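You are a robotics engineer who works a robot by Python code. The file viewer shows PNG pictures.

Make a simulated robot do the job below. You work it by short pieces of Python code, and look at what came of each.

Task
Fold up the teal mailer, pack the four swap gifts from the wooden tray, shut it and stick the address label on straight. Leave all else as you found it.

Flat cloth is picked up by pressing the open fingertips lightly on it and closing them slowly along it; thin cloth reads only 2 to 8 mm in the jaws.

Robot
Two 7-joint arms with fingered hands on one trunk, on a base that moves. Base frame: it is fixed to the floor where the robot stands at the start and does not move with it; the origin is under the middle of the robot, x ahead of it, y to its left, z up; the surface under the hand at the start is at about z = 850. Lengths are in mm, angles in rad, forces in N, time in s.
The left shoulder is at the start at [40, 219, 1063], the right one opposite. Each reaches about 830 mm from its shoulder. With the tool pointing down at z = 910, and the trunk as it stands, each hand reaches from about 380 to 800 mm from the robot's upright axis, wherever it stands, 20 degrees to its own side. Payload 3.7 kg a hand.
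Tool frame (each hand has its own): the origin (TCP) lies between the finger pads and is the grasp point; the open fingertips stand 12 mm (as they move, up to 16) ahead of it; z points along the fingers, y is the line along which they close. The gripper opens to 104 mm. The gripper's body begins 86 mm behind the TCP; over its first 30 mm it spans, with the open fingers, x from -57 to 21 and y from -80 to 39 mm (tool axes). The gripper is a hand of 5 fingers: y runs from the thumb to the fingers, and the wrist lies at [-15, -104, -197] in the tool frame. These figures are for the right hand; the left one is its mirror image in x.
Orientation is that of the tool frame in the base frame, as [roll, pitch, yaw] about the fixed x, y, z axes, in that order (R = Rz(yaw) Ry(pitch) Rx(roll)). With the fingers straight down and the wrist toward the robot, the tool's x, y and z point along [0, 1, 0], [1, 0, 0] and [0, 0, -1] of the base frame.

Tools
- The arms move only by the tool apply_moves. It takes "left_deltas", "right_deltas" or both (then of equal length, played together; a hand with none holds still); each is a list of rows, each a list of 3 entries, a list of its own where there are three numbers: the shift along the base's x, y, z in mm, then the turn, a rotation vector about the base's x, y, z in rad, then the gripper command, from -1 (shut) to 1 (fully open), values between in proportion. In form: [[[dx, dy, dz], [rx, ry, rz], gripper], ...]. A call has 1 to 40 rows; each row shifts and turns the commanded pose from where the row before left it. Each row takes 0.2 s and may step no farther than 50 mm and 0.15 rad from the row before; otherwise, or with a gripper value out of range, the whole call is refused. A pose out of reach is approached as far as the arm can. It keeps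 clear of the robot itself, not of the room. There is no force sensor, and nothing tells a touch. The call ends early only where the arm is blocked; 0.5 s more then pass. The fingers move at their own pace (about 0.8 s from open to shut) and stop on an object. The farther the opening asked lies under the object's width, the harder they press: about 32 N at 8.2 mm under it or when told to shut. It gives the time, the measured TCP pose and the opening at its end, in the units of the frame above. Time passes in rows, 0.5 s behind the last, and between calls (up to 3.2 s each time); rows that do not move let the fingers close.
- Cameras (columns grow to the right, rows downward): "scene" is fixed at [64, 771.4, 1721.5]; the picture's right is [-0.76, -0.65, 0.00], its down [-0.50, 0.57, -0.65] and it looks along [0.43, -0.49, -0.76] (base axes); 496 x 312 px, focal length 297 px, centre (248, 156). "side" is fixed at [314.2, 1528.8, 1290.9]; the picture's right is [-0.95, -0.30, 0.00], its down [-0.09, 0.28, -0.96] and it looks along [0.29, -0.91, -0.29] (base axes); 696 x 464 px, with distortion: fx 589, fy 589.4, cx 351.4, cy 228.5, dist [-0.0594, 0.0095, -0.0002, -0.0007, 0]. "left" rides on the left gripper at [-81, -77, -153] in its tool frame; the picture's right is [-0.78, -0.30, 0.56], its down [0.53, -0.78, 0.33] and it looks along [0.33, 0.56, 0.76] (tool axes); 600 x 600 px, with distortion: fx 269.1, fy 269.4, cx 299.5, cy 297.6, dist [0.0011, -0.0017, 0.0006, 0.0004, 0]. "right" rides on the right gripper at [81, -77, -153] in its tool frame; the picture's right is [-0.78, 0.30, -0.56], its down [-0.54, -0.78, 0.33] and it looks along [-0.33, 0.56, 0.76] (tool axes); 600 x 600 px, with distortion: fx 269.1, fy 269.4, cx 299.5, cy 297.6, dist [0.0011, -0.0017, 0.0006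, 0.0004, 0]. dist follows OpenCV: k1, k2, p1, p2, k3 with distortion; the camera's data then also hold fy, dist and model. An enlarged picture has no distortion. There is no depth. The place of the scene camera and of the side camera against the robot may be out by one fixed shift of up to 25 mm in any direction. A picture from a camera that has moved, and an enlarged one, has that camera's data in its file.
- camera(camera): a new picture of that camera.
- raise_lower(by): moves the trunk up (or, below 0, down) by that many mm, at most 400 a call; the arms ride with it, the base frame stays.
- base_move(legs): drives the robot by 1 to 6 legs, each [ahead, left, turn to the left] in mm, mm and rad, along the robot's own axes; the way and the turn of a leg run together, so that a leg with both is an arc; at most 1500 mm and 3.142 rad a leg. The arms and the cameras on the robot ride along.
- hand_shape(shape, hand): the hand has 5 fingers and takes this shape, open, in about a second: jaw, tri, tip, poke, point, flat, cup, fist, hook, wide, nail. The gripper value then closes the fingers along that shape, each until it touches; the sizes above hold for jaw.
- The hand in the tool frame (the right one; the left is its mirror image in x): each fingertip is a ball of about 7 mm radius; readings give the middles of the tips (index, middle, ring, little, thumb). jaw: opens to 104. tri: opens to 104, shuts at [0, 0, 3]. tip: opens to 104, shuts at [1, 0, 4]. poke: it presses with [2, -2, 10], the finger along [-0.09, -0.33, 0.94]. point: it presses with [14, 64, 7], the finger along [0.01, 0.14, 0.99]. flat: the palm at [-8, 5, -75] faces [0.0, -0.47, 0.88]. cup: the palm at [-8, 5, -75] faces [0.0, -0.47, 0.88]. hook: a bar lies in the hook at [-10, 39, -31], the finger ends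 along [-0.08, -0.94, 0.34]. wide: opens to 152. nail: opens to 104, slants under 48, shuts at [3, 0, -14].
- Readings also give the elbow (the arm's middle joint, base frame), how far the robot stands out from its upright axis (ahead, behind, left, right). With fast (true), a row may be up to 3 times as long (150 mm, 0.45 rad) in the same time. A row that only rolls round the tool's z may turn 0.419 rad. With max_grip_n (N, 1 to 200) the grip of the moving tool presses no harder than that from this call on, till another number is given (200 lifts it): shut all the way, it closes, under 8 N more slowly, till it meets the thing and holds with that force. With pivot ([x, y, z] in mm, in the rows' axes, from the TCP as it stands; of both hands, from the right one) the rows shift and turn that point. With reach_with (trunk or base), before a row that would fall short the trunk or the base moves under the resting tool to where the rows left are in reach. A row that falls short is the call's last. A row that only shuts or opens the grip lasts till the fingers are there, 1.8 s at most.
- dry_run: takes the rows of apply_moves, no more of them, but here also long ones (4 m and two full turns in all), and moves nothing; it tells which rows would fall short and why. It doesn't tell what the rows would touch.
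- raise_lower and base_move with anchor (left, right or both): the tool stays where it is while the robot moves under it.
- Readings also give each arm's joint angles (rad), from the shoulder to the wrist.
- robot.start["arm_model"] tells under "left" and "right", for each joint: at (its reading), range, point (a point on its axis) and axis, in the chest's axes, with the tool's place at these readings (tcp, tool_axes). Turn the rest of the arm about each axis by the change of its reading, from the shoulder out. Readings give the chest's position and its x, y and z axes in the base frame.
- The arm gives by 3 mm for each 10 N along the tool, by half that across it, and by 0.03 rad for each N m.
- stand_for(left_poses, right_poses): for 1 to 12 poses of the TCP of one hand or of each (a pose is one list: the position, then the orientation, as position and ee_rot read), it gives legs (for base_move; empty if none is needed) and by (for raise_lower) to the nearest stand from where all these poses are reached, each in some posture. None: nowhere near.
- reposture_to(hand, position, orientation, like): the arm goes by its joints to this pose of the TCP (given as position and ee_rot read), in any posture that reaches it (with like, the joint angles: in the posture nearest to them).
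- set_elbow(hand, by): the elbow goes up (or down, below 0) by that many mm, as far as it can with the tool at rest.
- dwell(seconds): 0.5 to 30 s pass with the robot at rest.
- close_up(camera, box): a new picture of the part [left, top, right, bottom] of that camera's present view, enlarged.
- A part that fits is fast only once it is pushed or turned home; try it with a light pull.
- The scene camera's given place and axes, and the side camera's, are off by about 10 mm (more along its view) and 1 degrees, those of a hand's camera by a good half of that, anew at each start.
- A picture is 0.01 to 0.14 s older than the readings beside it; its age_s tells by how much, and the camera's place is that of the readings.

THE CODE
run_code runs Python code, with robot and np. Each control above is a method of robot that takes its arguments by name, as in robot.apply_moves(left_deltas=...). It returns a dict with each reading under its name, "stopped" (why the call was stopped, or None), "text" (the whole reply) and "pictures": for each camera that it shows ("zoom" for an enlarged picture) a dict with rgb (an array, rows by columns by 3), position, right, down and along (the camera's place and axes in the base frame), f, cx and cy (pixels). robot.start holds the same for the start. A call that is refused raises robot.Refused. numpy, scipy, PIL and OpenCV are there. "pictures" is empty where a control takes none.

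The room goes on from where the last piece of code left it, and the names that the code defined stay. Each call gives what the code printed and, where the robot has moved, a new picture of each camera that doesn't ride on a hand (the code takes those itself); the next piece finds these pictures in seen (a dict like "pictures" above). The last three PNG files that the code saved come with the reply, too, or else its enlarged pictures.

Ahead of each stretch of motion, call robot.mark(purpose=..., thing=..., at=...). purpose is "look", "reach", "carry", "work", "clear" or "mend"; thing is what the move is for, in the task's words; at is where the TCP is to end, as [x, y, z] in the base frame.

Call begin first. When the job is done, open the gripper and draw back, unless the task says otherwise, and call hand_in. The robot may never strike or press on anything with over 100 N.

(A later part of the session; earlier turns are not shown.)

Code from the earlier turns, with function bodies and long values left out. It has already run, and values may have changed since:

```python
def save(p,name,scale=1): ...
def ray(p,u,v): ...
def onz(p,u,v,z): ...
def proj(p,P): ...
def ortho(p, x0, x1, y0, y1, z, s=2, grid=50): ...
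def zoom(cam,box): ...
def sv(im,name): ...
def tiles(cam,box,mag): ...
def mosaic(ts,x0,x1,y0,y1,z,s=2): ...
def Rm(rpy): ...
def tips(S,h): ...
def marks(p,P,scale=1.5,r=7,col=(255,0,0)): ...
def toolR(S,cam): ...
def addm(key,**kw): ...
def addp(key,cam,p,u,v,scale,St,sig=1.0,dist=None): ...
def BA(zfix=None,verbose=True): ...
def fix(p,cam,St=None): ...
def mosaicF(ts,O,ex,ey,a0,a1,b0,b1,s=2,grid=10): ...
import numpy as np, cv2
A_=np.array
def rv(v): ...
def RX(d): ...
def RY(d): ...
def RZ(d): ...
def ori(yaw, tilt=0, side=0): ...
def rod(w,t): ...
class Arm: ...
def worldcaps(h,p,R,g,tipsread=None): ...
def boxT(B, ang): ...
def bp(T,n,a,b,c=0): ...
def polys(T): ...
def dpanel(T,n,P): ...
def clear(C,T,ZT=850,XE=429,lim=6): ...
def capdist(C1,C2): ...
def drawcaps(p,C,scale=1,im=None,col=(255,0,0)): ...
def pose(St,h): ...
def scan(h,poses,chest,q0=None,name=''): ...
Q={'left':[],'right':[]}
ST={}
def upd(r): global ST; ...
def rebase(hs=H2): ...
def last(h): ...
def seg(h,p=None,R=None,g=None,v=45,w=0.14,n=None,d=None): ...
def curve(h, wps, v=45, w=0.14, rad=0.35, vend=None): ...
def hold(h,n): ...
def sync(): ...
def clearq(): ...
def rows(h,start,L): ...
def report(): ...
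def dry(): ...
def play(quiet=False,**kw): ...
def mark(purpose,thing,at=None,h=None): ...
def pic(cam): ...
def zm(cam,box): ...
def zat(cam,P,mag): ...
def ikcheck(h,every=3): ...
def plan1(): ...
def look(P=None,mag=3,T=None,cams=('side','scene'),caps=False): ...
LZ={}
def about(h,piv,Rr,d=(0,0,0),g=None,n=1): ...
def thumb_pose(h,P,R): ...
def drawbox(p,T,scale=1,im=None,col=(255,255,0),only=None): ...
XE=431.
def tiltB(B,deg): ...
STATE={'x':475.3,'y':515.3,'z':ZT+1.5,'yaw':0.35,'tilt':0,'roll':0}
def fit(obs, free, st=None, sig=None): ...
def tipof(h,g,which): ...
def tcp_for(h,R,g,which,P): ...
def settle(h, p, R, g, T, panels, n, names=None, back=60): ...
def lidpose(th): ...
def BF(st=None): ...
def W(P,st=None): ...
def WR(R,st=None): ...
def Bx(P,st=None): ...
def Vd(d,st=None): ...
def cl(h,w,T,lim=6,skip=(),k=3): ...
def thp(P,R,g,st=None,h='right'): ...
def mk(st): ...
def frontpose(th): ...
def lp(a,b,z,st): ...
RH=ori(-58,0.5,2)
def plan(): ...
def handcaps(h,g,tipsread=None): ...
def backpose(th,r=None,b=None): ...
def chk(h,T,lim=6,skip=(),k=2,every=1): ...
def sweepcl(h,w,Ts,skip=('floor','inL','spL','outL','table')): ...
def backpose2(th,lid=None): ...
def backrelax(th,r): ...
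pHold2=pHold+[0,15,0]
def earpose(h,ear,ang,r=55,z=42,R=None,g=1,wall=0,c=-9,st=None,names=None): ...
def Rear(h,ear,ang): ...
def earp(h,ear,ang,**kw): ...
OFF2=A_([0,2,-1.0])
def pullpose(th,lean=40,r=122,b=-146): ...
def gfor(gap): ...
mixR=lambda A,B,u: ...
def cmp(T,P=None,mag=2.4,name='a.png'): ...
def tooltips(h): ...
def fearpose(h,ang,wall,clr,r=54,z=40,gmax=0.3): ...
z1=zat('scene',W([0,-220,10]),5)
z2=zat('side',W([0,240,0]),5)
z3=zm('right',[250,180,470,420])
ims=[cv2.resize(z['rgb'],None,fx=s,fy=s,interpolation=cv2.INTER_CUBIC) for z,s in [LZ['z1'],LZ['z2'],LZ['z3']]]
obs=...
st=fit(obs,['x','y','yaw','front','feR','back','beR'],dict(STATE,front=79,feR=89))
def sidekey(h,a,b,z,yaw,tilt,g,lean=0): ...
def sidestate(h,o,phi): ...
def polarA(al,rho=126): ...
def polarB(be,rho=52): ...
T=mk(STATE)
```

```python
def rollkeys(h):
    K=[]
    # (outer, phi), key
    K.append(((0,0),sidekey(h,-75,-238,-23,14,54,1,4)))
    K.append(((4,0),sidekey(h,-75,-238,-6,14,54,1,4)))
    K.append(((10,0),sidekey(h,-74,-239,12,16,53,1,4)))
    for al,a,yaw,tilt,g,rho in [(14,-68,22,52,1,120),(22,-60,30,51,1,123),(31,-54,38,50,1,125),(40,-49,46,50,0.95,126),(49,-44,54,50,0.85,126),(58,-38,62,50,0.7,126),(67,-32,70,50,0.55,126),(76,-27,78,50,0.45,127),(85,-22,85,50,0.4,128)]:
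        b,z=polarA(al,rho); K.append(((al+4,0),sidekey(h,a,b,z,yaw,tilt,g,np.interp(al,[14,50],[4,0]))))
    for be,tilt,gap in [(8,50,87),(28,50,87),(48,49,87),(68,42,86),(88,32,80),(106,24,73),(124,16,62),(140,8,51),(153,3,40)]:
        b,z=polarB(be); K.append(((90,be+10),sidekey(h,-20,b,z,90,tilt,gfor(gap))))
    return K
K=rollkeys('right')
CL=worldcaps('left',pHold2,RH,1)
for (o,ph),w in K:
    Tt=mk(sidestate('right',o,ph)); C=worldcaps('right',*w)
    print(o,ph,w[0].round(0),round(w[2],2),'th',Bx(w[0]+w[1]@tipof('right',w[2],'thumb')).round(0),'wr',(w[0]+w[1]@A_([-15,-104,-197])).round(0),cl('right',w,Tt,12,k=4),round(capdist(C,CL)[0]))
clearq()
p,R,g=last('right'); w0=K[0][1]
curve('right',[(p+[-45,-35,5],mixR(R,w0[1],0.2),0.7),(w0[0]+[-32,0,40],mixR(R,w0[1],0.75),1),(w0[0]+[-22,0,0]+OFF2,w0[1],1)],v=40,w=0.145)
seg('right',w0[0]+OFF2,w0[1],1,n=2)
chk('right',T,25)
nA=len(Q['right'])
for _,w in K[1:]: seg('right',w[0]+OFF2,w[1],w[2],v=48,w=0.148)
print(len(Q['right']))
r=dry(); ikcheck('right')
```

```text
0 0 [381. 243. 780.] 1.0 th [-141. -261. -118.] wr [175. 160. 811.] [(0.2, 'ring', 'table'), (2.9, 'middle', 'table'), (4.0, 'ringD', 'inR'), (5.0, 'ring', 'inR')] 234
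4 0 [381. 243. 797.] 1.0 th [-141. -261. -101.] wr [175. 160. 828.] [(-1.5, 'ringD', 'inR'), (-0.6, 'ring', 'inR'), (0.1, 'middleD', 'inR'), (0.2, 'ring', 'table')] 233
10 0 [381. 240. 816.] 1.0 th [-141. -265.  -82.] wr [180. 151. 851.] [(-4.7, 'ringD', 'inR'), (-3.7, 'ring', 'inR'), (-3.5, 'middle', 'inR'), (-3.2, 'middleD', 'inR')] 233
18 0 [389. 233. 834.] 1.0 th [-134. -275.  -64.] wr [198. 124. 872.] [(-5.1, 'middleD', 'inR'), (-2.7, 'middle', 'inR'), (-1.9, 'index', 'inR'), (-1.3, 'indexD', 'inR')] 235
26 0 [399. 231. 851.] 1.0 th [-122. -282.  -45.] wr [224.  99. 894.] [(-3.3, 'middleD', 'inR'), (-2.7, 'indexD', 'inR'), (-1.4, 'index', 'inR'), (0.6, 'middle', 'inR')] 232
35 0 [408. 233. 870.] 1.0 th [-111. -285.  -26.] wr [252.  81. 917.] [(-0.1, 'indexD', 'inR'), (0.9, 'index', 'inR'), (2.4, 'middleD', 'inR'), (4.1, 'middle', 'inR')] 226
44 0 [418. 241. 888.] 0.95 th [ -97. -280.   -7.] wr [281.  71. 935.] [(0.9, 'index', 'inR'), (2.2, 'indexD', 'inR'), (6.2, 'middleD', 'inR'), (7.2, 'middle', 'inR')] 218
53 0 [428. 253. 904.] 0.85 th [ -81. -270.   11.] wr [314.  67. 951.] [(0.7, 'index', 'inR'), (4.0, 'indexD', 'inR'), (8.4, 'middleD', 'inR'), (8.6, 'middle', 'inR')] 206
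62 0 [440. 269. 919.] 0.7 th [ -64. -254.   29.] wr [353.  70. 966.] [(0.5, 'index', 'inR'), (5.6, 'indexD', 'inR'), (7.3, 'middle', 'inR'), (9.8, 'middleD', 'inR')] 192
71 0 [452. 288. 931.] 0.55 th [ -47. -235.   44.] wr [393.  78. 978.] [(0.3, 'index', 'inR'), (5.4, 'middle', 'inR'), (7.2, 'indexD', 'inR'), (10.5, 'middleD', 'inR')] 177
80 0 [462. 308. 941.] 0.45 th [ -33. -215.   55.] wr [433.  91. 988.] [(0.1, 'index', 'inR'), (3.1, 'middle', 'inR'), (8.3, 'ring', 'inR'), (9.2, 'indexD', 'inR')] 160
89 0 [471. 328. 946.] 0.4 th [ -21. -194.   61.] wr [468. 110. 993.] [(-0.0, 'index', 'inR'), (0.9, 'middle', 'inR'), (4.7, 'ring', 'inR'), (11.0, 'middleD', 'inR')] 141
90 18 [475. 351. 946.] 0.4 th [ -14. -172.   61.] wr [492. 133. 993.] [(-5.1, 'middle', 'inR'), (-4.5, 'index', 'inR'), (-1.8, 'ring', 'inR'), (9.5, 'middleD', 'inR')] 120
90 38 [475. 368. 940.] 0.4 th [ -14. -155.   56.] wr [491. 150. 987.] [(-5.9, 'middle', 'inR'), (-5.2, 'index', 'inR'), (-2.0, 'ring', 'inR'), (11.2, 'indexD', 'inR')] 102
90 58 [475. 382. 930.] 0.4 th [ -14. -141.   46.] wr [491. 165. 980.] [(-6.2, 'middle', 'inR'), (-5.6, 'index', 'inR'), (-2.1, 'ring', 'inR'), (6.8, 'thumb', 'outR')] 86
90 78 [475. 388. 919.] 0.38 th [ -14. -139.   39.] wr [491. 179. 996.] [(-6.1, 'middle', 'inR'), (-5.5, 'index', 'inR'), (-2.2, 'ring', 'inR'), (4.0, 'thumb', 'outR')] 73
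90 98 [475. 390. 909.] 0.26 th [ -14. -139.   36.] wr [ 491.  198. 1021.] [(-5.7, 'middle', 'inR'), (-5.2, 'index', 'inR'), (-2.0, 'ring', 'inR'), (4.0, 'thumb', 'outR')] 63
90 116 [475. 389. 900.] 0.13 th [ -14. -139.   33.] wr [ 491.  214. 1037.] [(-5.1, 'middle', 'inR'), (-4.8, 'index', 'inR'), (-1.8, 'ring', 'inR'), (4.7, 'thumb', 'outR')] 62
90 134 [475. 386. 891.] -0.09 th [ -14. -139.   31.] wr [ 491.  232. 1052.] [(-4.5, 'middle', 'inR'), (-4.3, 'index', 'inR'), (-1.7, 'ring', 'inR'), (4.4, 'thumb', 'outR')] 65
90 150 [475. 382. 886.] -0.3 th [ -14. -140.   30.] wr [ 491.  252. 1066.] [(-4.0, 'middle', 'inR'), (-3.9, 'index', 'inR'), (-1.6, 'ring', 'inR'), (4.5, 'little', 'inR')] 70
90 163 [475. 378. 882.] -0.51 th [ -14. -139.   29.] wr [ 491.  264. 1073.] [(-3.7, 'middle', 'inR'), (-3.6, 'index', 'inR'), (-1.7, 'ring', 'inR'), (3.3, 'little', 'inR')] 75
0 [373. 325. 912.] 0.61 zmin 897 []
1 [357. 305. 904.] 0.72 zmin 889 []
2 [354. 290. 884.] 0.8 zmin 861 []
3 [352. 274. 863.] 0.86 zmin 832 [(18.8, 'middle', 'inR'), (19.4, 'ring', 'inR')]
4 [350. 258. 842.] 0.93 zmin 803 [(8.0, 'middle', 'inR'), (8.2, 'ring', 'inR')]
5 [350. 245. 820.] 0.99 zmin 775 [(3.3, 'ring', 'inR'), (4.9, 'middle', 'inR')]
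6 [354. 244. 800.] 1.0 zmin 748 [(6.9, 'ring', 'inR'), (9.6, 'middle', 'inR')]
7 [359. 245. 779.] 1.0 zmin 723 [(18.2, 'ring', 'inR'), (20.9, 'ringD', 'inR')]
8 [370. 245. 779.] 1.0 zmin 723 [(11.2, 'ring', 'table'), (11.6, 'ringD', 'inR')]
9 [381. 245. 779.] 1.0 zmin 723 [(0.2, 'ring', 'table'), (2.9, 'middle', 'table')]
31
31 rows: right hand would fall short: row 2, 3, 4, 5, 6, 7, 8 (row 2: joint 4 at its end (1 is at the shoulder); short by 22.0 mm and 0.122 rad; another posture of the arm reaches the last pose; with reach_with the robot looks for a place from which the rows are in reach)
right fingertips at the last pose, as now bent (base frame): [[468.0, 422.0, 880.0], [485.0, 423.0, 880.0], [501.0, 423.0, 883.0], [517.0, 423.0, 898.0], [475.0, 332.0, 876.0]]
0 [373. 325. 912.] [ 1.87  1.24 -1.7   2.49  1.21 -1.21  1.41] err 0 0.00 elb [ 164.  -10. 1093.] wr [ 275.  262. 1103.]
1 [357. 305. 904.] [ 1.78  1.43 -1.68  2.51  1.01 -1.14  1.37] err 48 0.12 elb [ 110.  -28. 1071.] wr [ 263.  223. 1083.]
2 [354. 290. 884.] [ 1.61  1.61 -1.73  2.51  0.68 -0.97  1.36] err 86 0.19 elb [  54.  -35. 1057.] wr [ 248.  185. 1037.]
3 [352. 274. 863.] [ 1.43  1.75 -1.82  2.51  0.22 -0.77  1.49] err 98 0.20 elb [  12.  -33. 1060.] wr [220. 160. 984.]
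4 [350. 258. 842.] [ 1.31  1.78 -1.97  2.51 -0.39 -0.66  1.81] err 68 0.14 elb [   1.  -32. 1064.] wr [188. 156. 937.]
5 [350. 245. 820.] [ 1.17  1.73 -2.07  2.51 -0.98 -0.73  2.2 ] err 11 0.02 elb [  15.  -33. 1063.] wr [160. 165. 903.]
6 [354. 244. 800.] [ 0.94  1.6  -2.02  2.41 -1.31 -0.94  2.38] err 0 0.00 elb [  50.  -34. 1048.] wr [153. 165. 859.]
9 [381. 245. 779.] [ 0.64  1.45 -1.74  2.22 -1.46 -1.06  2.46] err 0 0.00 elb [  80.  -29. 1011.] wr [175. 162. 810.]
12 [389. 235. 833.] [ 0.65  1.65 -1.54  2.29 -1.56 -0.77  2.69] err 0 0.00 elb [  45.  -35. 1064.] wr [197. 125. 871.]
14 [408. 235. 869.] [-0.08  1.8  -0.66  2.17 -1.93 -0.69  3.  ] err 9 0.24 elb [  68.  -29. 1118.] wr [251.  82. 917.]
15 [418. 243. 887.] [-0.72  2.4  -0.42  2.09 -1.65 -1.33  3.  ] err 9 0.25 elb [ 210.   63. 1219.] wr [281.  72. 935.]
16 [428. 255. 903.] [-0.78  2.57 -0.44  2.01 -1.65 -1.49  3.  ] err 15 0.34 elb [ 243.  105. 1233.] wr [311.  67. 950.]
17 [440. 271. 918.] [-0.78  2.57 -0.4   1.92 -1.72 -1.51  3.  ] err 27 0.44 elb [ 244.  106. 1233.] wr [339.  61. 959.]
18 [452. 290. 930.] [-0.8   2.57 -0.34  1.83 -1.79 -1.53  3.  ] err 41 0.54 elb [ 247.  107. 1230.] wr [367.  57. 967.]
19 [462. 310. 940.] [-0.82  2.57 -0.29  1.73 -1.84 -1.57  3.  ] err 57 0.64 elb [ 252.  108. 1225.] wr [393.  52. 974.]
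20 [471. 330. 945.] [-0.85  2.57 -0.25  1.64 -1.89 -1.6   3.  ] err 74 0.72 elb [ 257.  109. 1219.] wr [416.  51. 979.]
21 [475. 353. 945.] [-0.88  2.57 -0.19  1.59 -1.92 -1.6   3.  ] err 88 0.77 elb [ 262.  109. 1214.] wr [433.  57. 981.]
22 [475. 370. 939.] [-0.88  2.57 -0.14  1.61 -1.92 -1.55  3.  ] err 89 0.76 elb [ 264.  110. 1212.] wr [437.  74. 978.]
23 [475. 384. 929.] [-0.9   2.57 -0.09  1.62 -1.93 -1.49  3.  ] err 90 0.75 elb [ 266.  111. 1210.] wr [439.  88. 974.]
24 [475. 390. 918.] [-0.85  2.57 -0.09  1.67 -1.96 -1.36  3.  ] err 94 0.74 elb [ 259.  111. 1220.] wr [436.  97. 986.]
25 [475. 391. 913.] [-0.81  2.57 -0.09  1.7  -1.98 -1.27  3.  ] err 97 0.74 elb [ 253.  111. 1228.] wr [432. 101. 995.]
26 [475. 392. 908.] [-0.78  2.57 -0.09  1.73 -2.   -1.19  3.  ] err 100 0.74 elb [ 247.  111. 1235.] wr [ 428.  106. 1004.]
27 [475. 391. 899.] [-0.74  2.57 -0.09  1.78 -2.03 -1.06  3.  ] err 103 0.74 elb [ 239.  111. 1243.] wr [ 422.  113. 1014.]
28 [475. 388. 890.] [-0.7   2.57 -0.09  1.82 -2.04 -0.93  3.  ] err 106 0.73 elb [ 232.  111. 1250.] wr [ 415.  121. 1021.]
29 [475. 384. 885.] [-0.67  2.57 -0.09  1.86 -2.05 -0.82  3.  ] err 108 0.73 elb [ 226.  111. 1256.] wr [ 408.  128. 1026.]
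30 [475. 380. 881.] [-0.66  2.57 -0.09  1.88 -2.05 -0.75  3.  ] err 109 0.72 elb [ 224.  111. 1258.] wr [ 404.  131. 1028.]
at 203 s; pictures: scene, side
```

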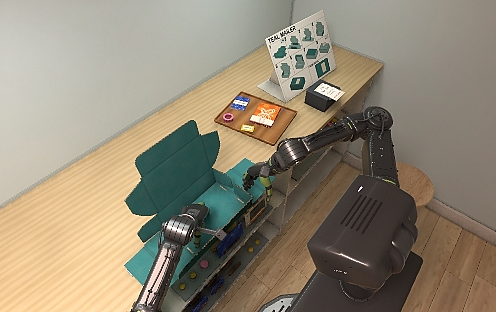

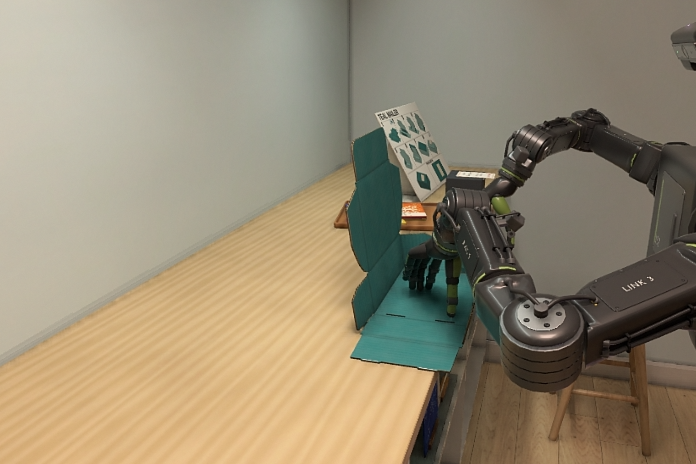

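```python
def rollkeys(h,a0=-86.5):
    K=[]
    K.append(((0,0),sidekey(h,a0,-238,-25,34,35,1,0)))
    K.append(((3,0),sidekey(h,a0,-238,-8,34,35,1,0)))
    K.append(((11,0),sidekey(h,a0+1,-238,12,35,35,1,0)))
    for al,a,yaw,tilt,g,rho in [(13,-74,38,35,1,119),(21,-63,44,36,1,122),(30,-55,50,37,1,125),(39,-48,57,38,0.95,126),(48,-42,64,39,0.85,126),(57,-36,71,40,0.7,126),(66,-30,78,41,0.55,126),(76,-25,84,42,0.45,127),(85,-21,88,43,0.4,128)]:
        b,z=polarA(al,rho); K.append(((al+4,0),sidekey(h,a,b,z,yaw,tilt,g)))
    for be,tilt,gap in [(8,44,87),(28,45,87),(48,45,85),(68,40,84),(88,31,78),(106,23,71),(124,15,60),(140,8,49),(153,3,38)]:
        b,z=polarB(be); K.append(((90,be+16),sidekey(h,-20,b,z,90,tilt,gfor(gap))))
    return K
K=rollkeys('right')
for (o,ph),w in K:
    Tt=mk(sidestate('right',o,ph)); C=worldcaps('right',*w)
    print(o,ph,w[0].round(0),round(w[2],2),'th',Bx(w[0]+w[1]@tipof('right',w[2],'thumb')).round(0),'wr',(w[0]+w[1]@A_([-15,-104,-197])).round(0),cl('right',w,Tt,12,k=4))
print([Bx(K[0][1][0]+K[0][1][1]@tipof('right',1,n)).round(0).tolist() for n in ['index','middle','ring','little']])
clearq()
p,R,g=last('right'); w0=K[0][1]; R1=WR(ori(24,2,8))
curve('right',[(p+[-20,-70,0],R1,0.7),(w0[0]+[-28,-4,62],mixR(R1,w0[1],0.65),1),(w0[0]+[-24,0,2]+OFF2,w0[1],1)],v=42,w=0.145)
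seg('right',w0[0]+OFF2,w0[1],1,n=2)
chk('right',T,25)
nA=len(Q['right'])
for _,w in K[1:]: seg('right',w[0]+OFF2,w[1],w[2],v=48,w=0.148)
print(len(Q['right']))
r=dry(); ikcheck('right',2)
```

```text
0 0 [365. 224. 793.] 1.0 th [-164. -297.  -92.] wr [210. 100. 895.] [(-2.7, 'ringD', 'inR'), (-0.1, 'ring', 'inR'), (1.8, 'ring', 'table'), (2.6, 'little', 'inR')]
3 0 [365. 224. 810.] 1.0 th [-164. -297.  -75.] wr [210. 100. 912.] [(-7.6, 'ringD', 'inR'), (-7.5, 'ring', 'inR'), (-1.3, 'little', 'inR'), (-0.3, 'middle', 'inR')]
11 0 [367. 224. 830.] 1.0 th [-162. -299.  -55.] wr [214.  97. 932.] [(-8.5, 'ringD', 'inR'), (-7.5, 'ring', 'inR'), (-2.1, 'middle', 'inR'), (-1.1, 'middleD', 'inR')]
17 0 [380. 218. 845.] 1.0 th [-147. -306.  -40.] wr [234.  83. 947.] [(-8.5, 'middleD', 'inR'), (-7.5, 'middle', 'inR'), (-6.6, 'ringD', 'inR'), (-5.6, 'ring', 'inR')]
25 0 [396. 217. 861.] 1.0 th [-128. -311.  -25.] wr [263.  67. 959.] [(-8.5, 'middleD', 'inR'), (-7.4, 'indexD', 'inR'), (-4.9, 'index', 'inR'), (-4.5, 'middle', 'inR')]
34 0 [408. 220. 879.] 1.0 th [-111. -310.   -8.] wr [291.  56. 974.] [(-5.0, 'indexD', 'inR'), (-4.6, 'middleD', 'inR'), (-1.9, 'index', 'inR'), (-1.1, 'indexP', 'inR')]
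43 0 [421. 229. 896.] 0.95 th [ -93. -304.    9.] wr [324.  50. 987.] [(-0.2, 'indexD', 'inR'), (0.7, 'middleD', 'inR'), (0.8, 'index', 'inR'), (2.5, 'middle', 'inR')]
52 0 [434. 243. 911.] 0.85 th [ -74. -290.   25.] wr [359.  52. 998.] [(0.7, 'index', 'inR'), (1.8, 'indexD', 'inR'), (3.6, 'middleD', 'inR'), (4.6, 'middle', 'inR')]
61 0 [446. 261. 925.] 0.7 th [ -56. -271.   41.] wr [ 394.   60. 1009.] [(0.5, 'index', 'inR'), (3.4, 'indexD', 'inR'), (4.9, 'middleD', 'inR'), (5.2, 'middle', 'inR')]
70 0 [458. 281. 936.] 0.55 th [ -39. -249.   54.] wr [ 430.   74. 1016.] [(0.3, 'index', 'inR'), (3.4, 'middle', 'inR'), (5.1, 'indexD', 'inR'), (5.7, 'middleD', 'inR')]
80 0 [467. 304. 945.] 0.45 th [ -26. -224.   64.] wr [ 461.   94. 1022.] [(0.1, 'index', 'inR'), (1.5, 'middle', 'inR'), (4.5, 'ring', 'inR'), (6.9, 'middleD', 'inR')]
89 0 [473. 325. 950.] 0.4 th [ -17. -201.   69.] wr [ 482.  114. 1023.] [(-0.0, 'index', 'inR'), (0.1, 'middle', 'inR'), (2.6, 'ring', 'inR'), (8.3, 'middleD', 'inR')]
90 24 [475. 348. 949.] 0.4 th [ -14. -178.   68.] wr [ 492.  136. 1019.] [(-0.1, 'middle', 'inR'), (0.6, 'index', 'inR'), (3.3, 'ring', 'inR')]
90 44 [475. 365. 943.] 0.4 th [ -14. -160.   61.] wr [ 491.  153. 1009.] [(-0.8, 'middle', 'inR'), (-0.1, 'index', 'inR'), (3.2, 'ring', 'inR')]
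90 64 [475. 380. 933.] 0.36 th [ -14. -144.   51.] wr [491. 167. 998.] [(-0.9, 'middle', 'inR'), (-0.3, 'index', 'inR'), (3.2, 'ring', 'inR'), (9.8, 'thumb', 'outR')]
90 84 [475. 388. 921.] 0.34 th [ -14. -139.   42.] wr [ 491.  182. 1005.] [(-0.7, 'middle', 'inR'), (-0.2, 'index', 'inR'), (3.2, 'ring', 'inR'), (4.4, 'thumb', 'outR')]
90 104 [475. 391. 910.] 0.22 th [ -14. -138.   38.] wr [ 491.  200. 1026.] [(-0.2, 'middle', 'inR'), (0.2, 'index', 'inR'), (3.0, 'thumb', 'outR'), (3.3, 'ring', 'inR')]
90 122 [475. 390. 901.] 0.09 th [ -14. -138.   35.] wr [ 491.  217. 1041.] [(0.4, 'middle', 'inR'), (0.7, 'index', 'inR'), (3.4, 'thumb', 'outR'), (3.5, 'ring', 'inR')]
90 140 [475. 387. 892.] -0.13 th [ -14. -137.   32.] wr [ 491.  236. 1056.] [(1.0, 'middle', 'inR'), (1.2, 'index', 'inR'), (2.7, 'thumb', 'outR'), (3.6, 'ring', 'inR')]
90 156 [475. 383. 886.] -0.34 th [ -14. -138.   30.] wr [ 491.  253. 1067.] [(1.5, 'index', 'inR'), (1.5, 'middle', 'inR'), (2.8, 'thumb', 'outR'), (3.5, 'ring', 'inR')]
90 169 [475. 379. 882.] -0.55 th [ -14. -137.   29.] wr [ 491.  265. 1073.] [(1.8, 'index', 'inR'), (1.8, 'middle', 'inR'), (2.0, 'thumb', 'outR'), (3.3, 'ring', 'inR')]
[[-87.0, -238.0, -25.0], [-77.0, -252.0, -26.0], [-68.0, -267.0, -22.0], [-71.0, -287.0, -8.0]]
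0 [396. 327. 909.] 0.52 zmin 890 []
1 [390. 308. 909.] 0.59 zmin 893 []
2 [384. 288. 907.] 0.66 zmin 895 []
3 [373. 267. 898.] 0.75 zmin 883 []
4 [358. 247. 881.] 0.86 zmin 859 []
5 [344. 229. 862.] 0.96 zmin 832 [(21.6, 'ring', 'inR'), (21.8, 'middle', 'inR')]
6 [339. 223. 832.] 1.0 zmin 796 [(8.4, 'ring', 'inR'), (14.8, 'middle', 'inR')]
7 [341. 226. 794.] 1.0 zmin 751 [(13.1, 'little', 'inR'), (16.8, 'ring', 'inR')]
8 [353. 226. 793.] 1.0 zmin 750 [(3.9, 'little', 'inR'), (6.3, 'ringD', 'inR')]
9 [365. 226. 792.] 1.0 zmin 749 [(-2.1, 'ringD', 'inR'), (0.9, 'ring', 'inR')]
31
31 rows: every row is in reach
right fingertips at the last pose, as now bent (base frame): [[468.0, 423.0, 880.0], [485.0, 424.0, 880.0], [501.0, 424.0, 883.0], [517.0, 424.0, 897.0], [475.0, 333.0, 876.0]]
0 [396. 327. 909.] [ 1.85  1.17 -1.69  2.32  1.35 -1.17  1.2 ] err 0 0.00 elb [ 184.   -0. 1097.] wr [ 319.  260. 1108.]
2 [384. 288. 907.] [ 1.77  1.39 -1.62  2.36  1.39 -1.04  0.76] err 0 0.00 elb [ 122.  -25. 1074.] wr [ 300.  208. 1099.]
4 [358. 247. 881.] [ 1.59  1.74 -1.65  2.46  1.33 -0.67  0.39] err 0 0.00 elb [  14.  -33. 1058.] wr [ 244.  149. 1046.]
6 [339. 223. 832.] [ 1.19  1.91 -1.75  2.42  1.37  0.   -0.1 ] err 0 0.00 elb [ -34.  -24. 1089.] wr [194. 106. 957.]
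8 [353. 226. 793.] [ 1.06  1.76 -1.85  2.29  1.34  0.33 -0.24] err 0 0.00 elb [   9.  -32. 1075.] wr [198. 102. 895.]
10 [365. 226. 809.] [ 0.98  1.77 -1.7   2.3   1.37  0.28 -0.21] err 0 0.00 elb [  12.  -32. 1081.] wr [210. 102. 911.]
12 [380. 220. 844.] [ 0.78  1.8  -1.36  2.26  0.88  0.25  0.39] err 0 0.00 elb [  13.  -31. 1101.] wr [234.  85. 946.]
14 [408. 222. 878.] [ 0.36  1.76 -0.81  2.07  0.27  0.47  1.07] err 0 0.00 elb [  45.  -31. 1107.] wr [291.  57. 973.]
16 [434. 245. 910.] [ 0.21  1.43 -0.31  1.87 -0.46  0.78  1.75] err 0 0.00 elb [  77.  -30. 1014.] wr [358.  53. 997.]
18 [458. 283. 935.] [ 0.66  1.12 -0.5   1.67 -0.7   1.13  1.94] err 0 0.00 elb [153.   4. 954.] wr [ 430.   76. 1015.]
20 [473. 327. 949.] [ 0.87  0.93 -0.64  1.52 -0.72  1.27  1.94] err 0 0.00 elb [210.  38. 945.] wr [ 482.  116. 1022.]
22 [475. 367. 942.] [ 0.9   0.87 -0.71  1.53 -0.71  1.21  1.92] err 0 0.00 elb [225.  52. 938.] wr [ 491.  154. 1008.]
24 [475. 390. 920.] [ 0.95  0.85 -0.82  1.56 -0.78  1.14  1.95] err 0 0.00 elb [234.  56. 943.] wr [ 491.  183. 1004.]
26 [475. 393. 909.] [ 1.07  0.86 -0.95  1.59 -0.88  1.13  2.04] err 0 0.00 elb [244.  55. 965.] wr [ 491.  202. 1025.]
28 [475. 389. 891.] [ 1.26  0.85 -1.15  1.63 -1.07  1.17  2.22] err 0 0.00 elb [ 263.   60. 1000.] wr [ 491.  237. 1055.]
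30 [475. 381. 881.] [ 1.41  0.81 -1.31  1.64 -1.18  1.23  2.33] err 0 0.00 elb [ 277.   69. 1029.] wr [ 491.  266. 1073.]
at 205 s; pictures: scene, side
```

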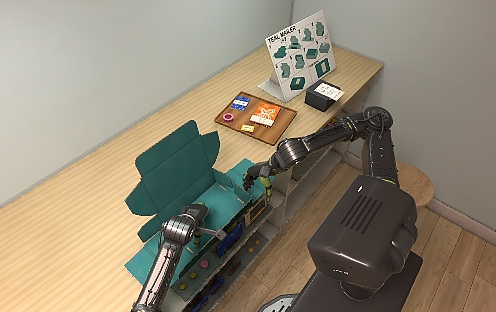

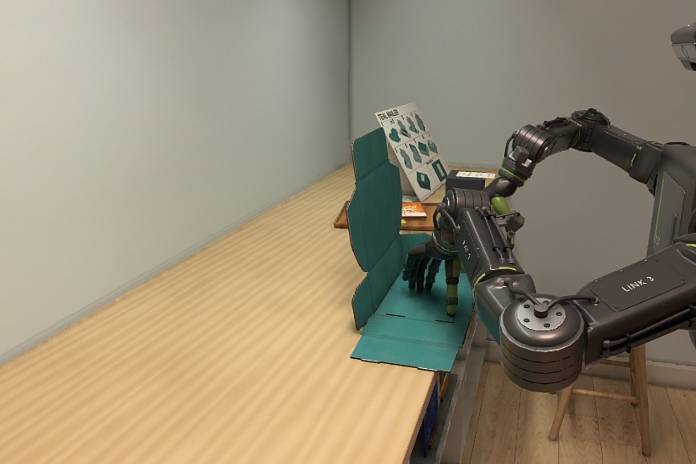

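```python
clearq()
w0=sidekey('right',-86.5,-240,-30,34,35,1,0)
p,R,g=last('right')
curve('right',[(p+[-20,-70,0],R1,0.7),(w0[0]+[-30,-4,66],mixR(R1,w0[1],0.65),1),(w0[0]+[-25,0,2]+OFF2,w0[1],1)],v=42,w=0.145)
seg('right',w0[0]+OFF2,w0[1],1,n=2)
r=dry()
if 'every row' in r['text']:
    mark('reach','mailer, right side wall',h='right')
    play()
T=mk(STATE)
print([Bx(t).round(0) for t in tips(ST,'right')])
sv(look(None,1,T,('left','right')),'a.png')
cmp(T,W([-70,-230,0]),5,'b.png')
```

```text
10 rows: every row is in reach
right fingertips at the last pose, as now bent (base frame): [[393.0, 249.0, 810.0], [403.0, 236.0, 810.0], [411.0, 221.0, 812.0], [414.0, 204.0, 825.0], [335.0, 202.0, 759.0]]
l at [470.9 542.3 863.4] off [ 2.9 -2.6 13.2] [-0.3 -1.   0.4] w 91.2 q [ 1.23  0.61 -1.15  1.9   1.21 -1.2   0.18] elb [294.9, 896.3, 978.6]
r at [363.5 222.4 785. ] off [-1.8 -2.  -2.1] [-0.   0.   0.2] w 104.1 q [ 1.    1.72 -1.8   2.24  1.32  0.35 -0.2 ] elb [21.6, -32.2, 1073.4]
t 210.5 stopped None chest [0.9, 502.2, 1059.8]
[array([ -88., -241.,  -33.]), array([ -79., -253.,  -34.]), array([ -70., -269.,  -31.]), array([ -73., -288.,  -16.]), array([-166., -300., -100.])]
at 212 s; pictures: scene, side, a.png, b.png
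```

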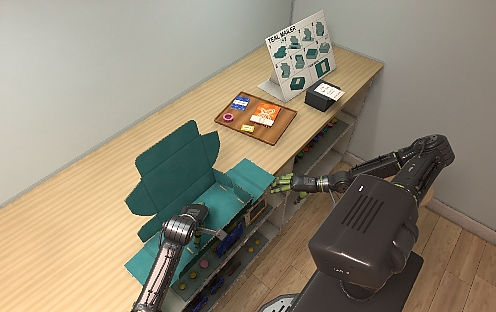

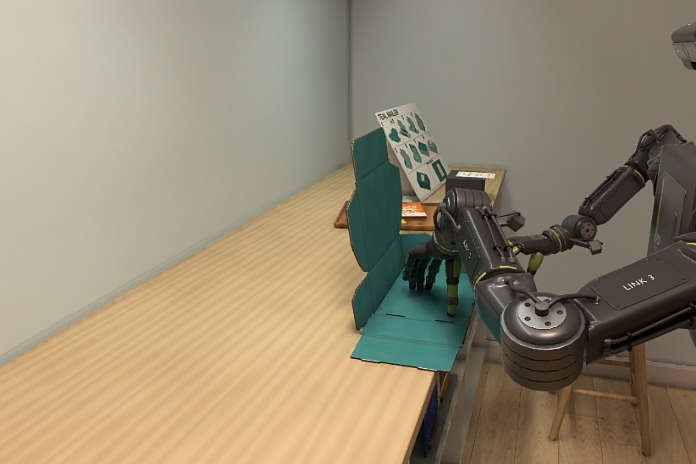

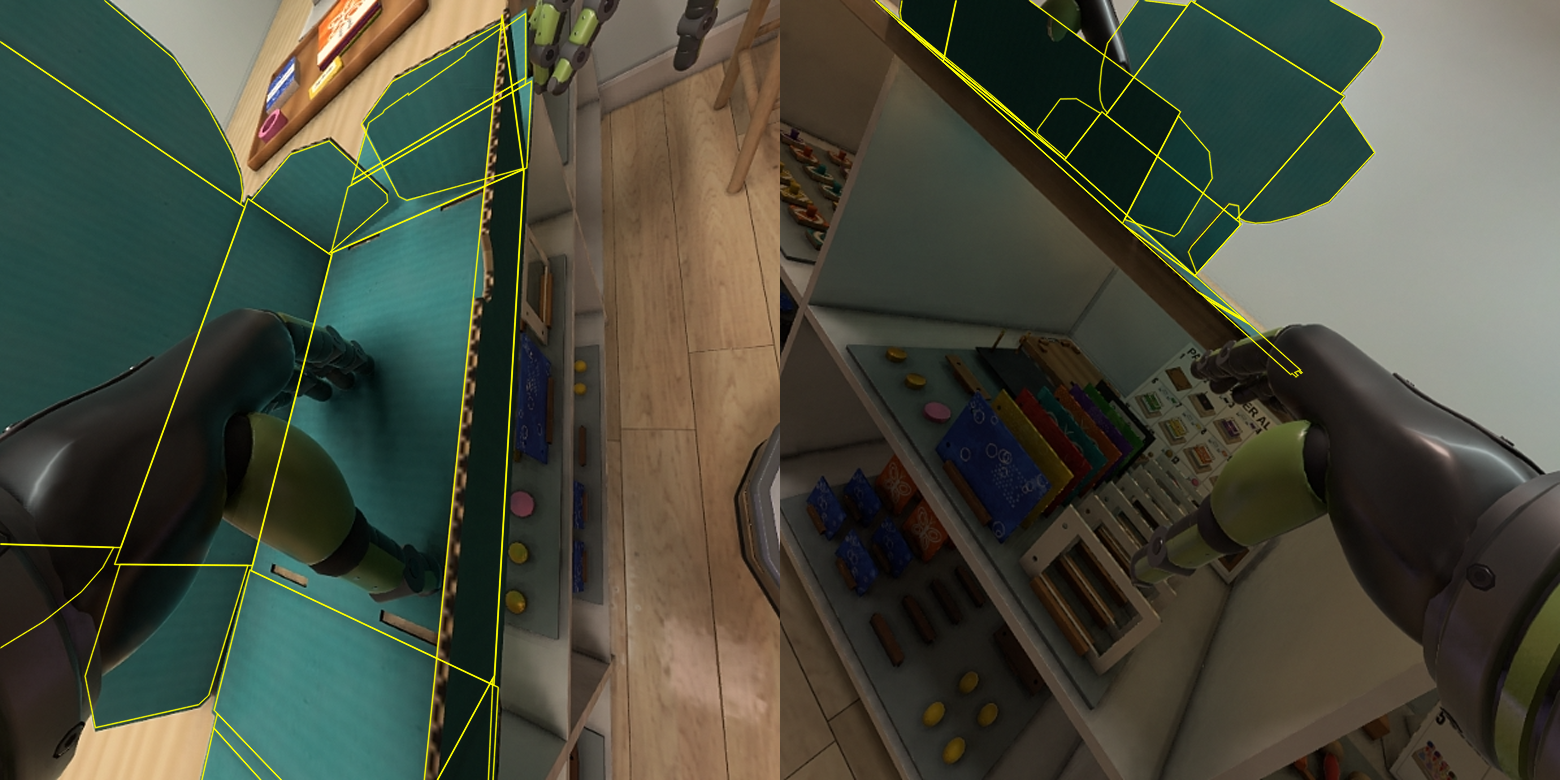

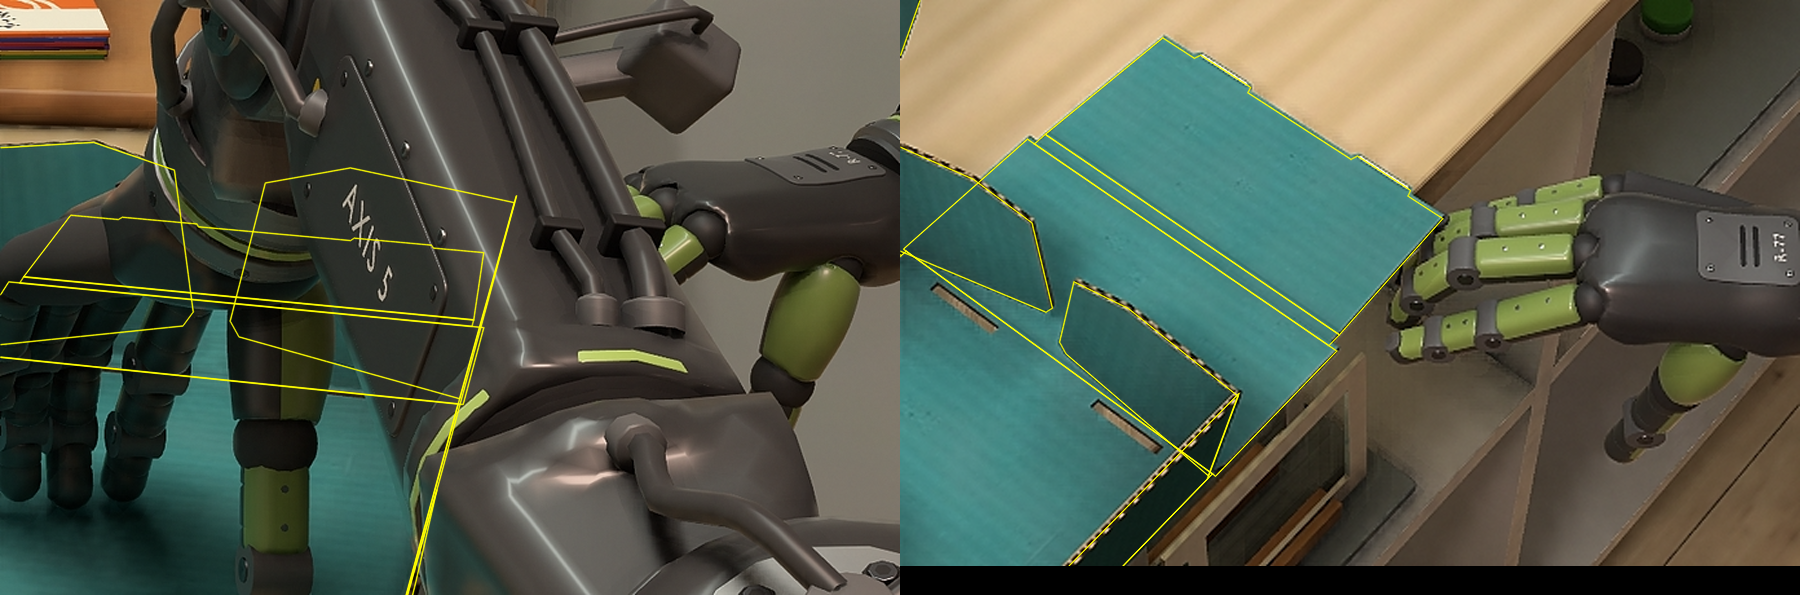

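```python
OFF3=A_([1.5,1.5,1.0])
clearq()
for _,w in K[1:7]: seg('right',w[0]+OFF3,w[1],w[2],v=48,w=0.148)
r=dry()
if 'every row' in r['text']:
    mark('work','mailer, right side wall',h='right')
    play()
T=mk(sidestate('right',42,8))
print([Bx(t).round(0) for t in tips(ST,'right')])
sv(look(None,1,T,('left','right')),'a.png')
cmp(T,W([-20,-200,50]),4,'b.png')
```

```text
6 rows: every row is in reach
right fingertips at the last pose, as now bent (base frame): [[443.0, 273.0, 931.0], [458.0, 264.0, 930.0], [471.0, 253.0, 933.0], [476.0, 233.0, 947.0], [398.0, 191.0, 859.0]]
l at [470.9 542.2 863.4] off [ 2.9 -2.7 13.2] [-0.4 -1.   0.3] w 91.7 q [ 1.23  0.61 -1.15  1.9   1.21 -1.2   0.17] elb [294.9, 896.3, 978.6]
r at [422.  229.5 897.4] off [-0.7 -1.2  0.7] [0.3 0.  0.3] w 101.3 q [ 0.32  1.65 -0.63  1.96 -0.05  0.61  1.39] elb [59.2, -32.7, 1078.2]
t 216.2 stopped None chest [1.2, 502.0, 1059.7]
[array([ -48., -223.,   80.]), array([ -32., -233.,   80.]), array([ -21., -243.,   84.]), array([ -14., -263.,   95.]), array([ -92., -303.,   11.])]
at 218 s; pictures: scene, side, a.png, b.png
```

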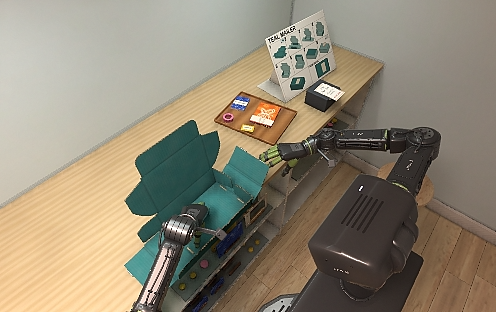

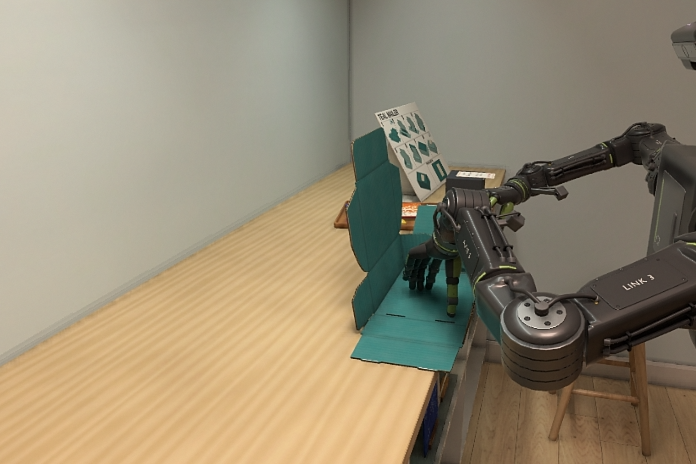

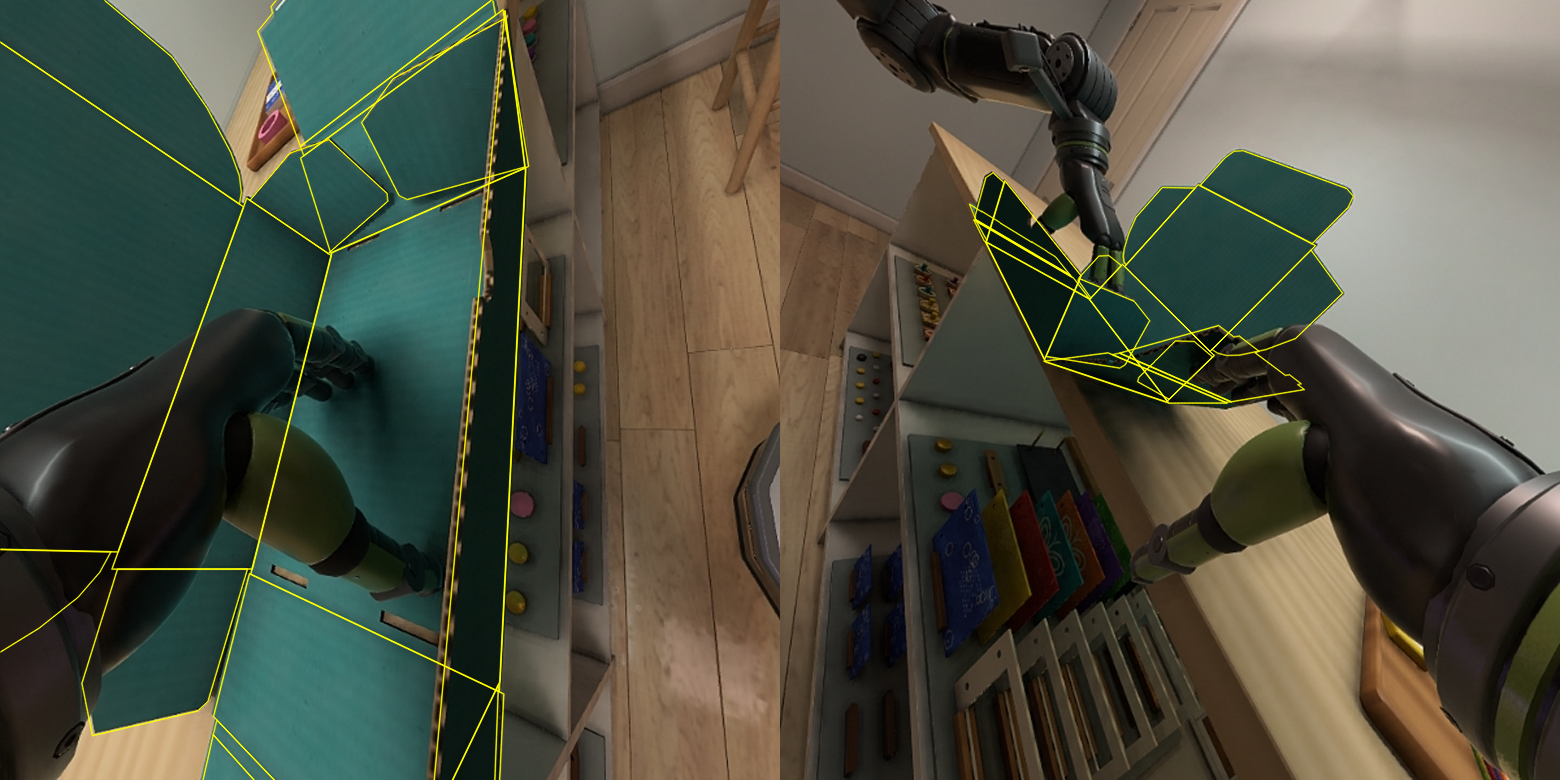

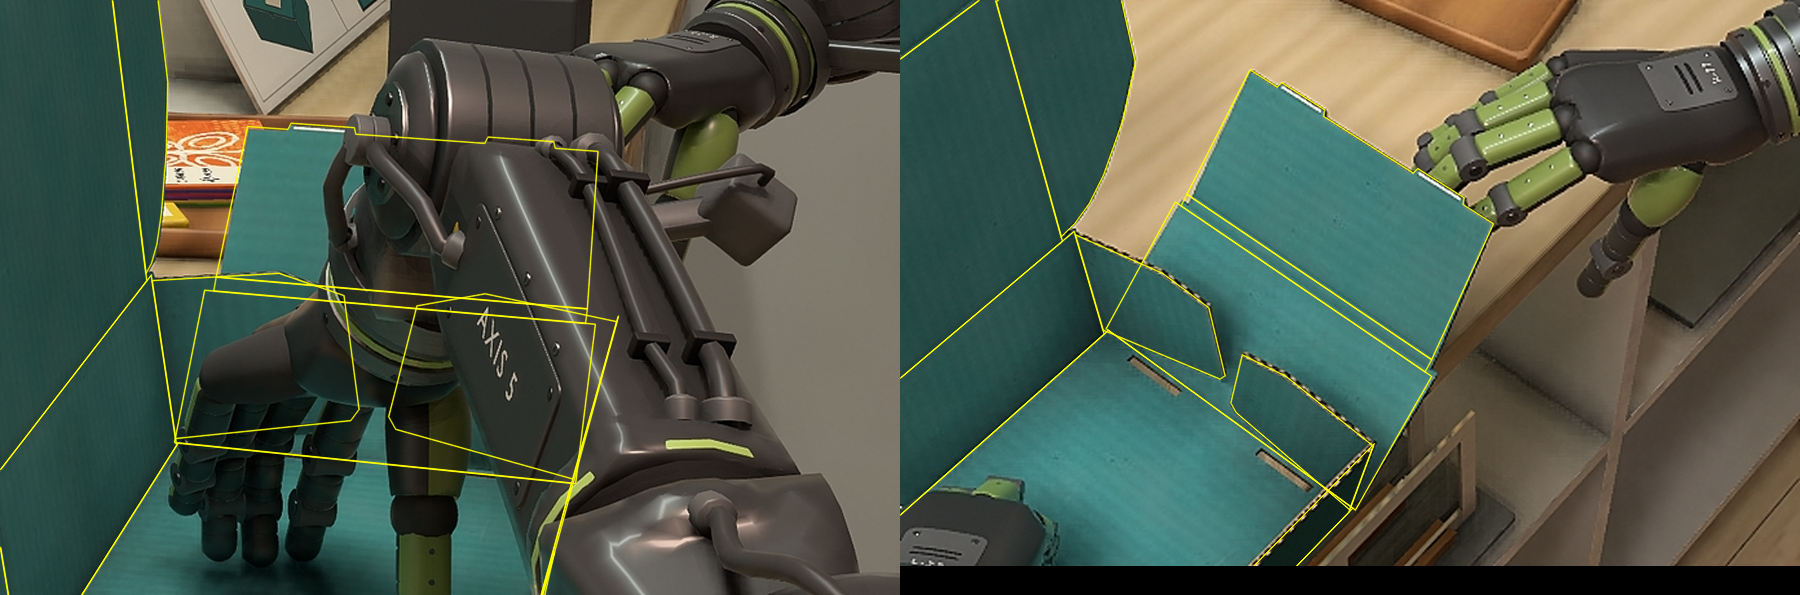

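```python
clearq()
for _,w in K[7:15]: seg('right',w[0]+OFF3,w[1],w[2],v=48,w=0.148)
r=dry()
if 'every row' in r['text']:
    mark('work','mailer, right side wall',h='right')
    play(max_grip_n=12)
T=mk(sidestate('right',90,64))
print([Bx(t).round(0) for t in tips(ST,'right')],tooltips('right'))
sv(look(None,1,T,('left','right')),'a.png')
cmp(T,W([-20,-130,70]),4,'b.png')
```

```text
8 rows: every row is in reach
right fingertips at the last pose, as now bent (base frame): [[470.0, 422.0, 971.0], [487.0, 423.0, 972.0], [503.0, 421.0, 975.0], [519.0, 406.0, 986.0], [476.0, 340.0, 891.0]]
l at [471.  541.9 863.4] off [ 3.  -3.  13.2] [-0.3 -1.   0. ] w 91.7 q [ 1.23  0.61 -1.15  1.9   1.21 -1.2   0.17] elb [294.1, 894.7, 976.1]
r at [478.9 380.2 936.2] off [ 2.5 -1.5  2.5] [0.6 0.1 0.3] w 80.8 q [ 0.91  0.84 -0.75  1.52 -0.7   1.18  1.9 ] elb [230.3, 57.2, 937.6]
t 221.6 stopped None chest [3.1, 503.2, 1060.9]
[array([-16., -84., 110.]), array([  1., -82., 116.]), array([ 16., -84., 119.]), array([ 32., -94., 129.]), array([ -10., -136.,   59.])] [[6.0, 39.0, 7.0], [-11.0, 44.0, 4.0], [-26.0, 45.0, -0.0], [-42.0, 46.0, -14.0], [0.0, -34.0, 5.0]]
at 223 s; pictures: scene, side, a.png, b.png
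```

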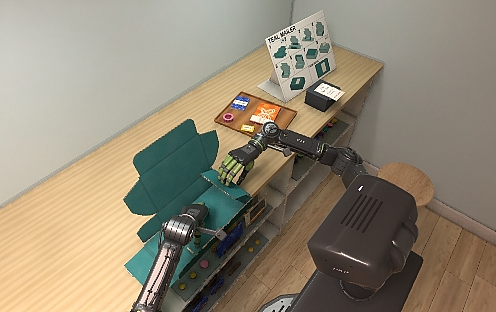

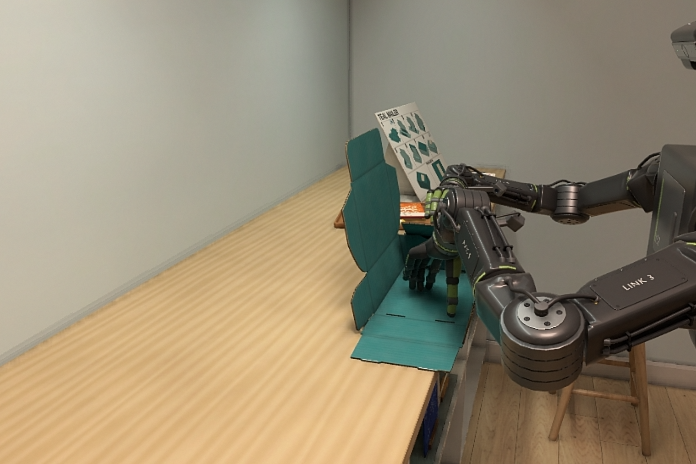

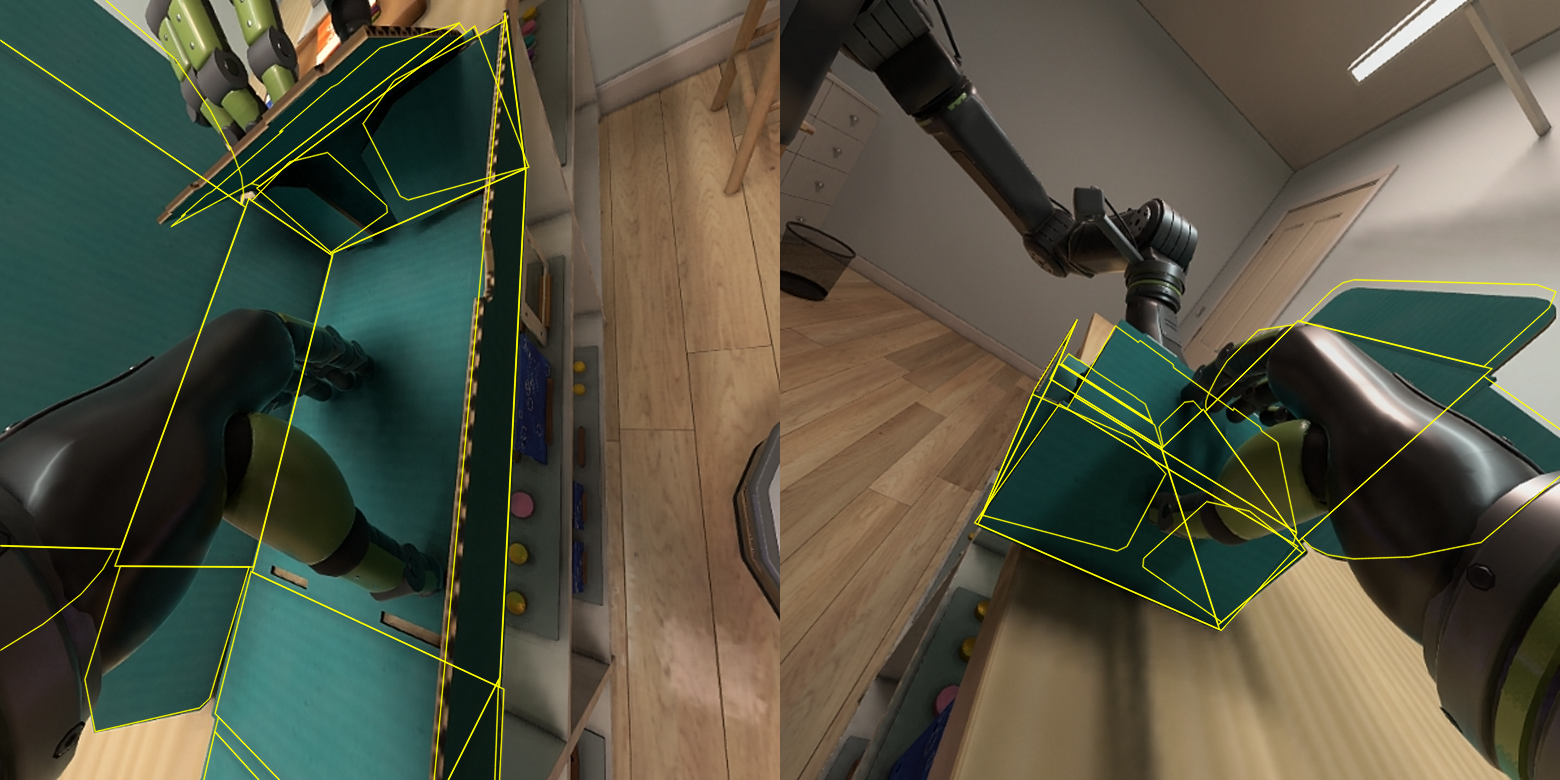

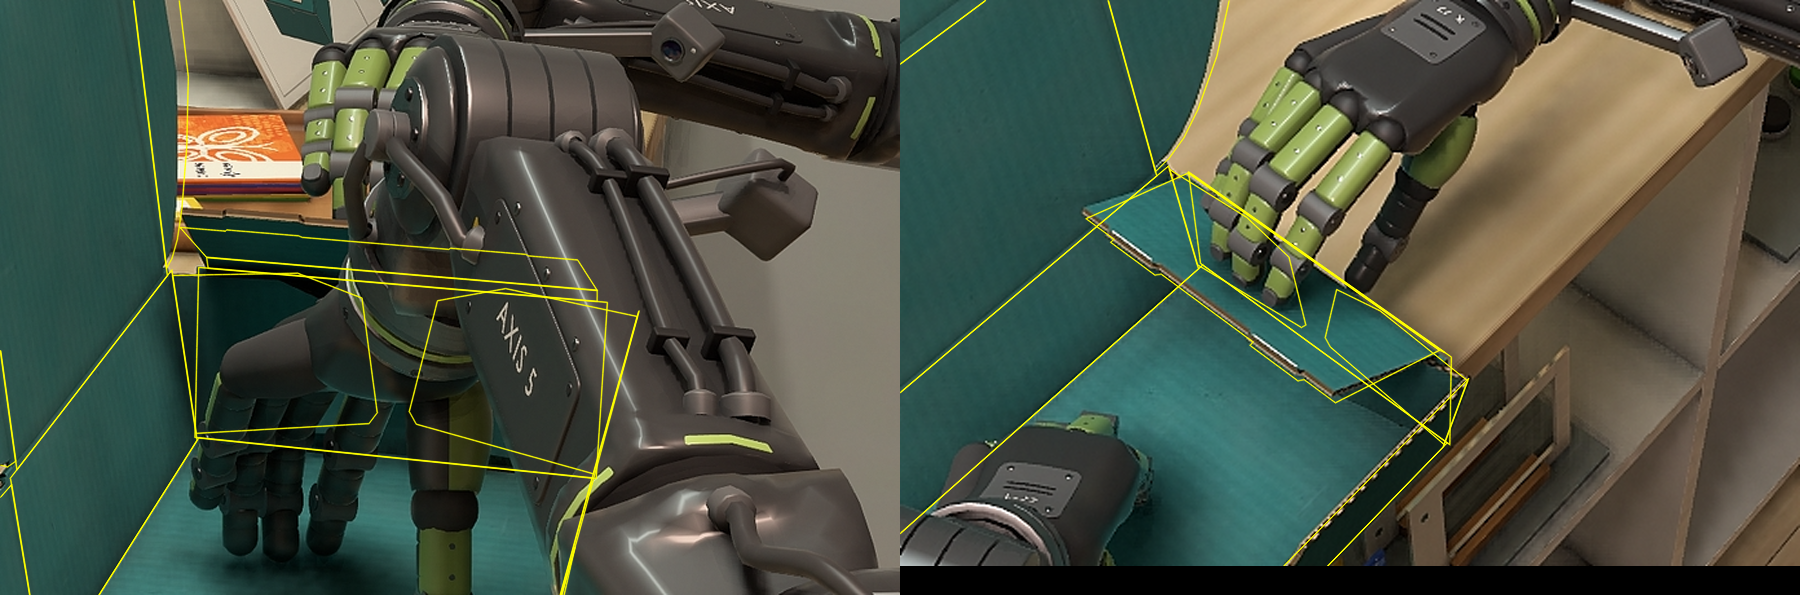

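```python
z=zm('left',[160,0,420,260]); LZ['zl']=(z,1.5)
im=cv2.resize(z['rgb'],None,fx=1.5,fy=1.5,interpolation=cv2.INTER_CUBIC); im=np.clip((im/255.)**0.55*255,0,255).astype(np.uint8)
sv(np.hstack([im,drawbox(z,T,1.5,im.copy())]),'a.png')
```

```text
at 225 s; pictures: a.png
```

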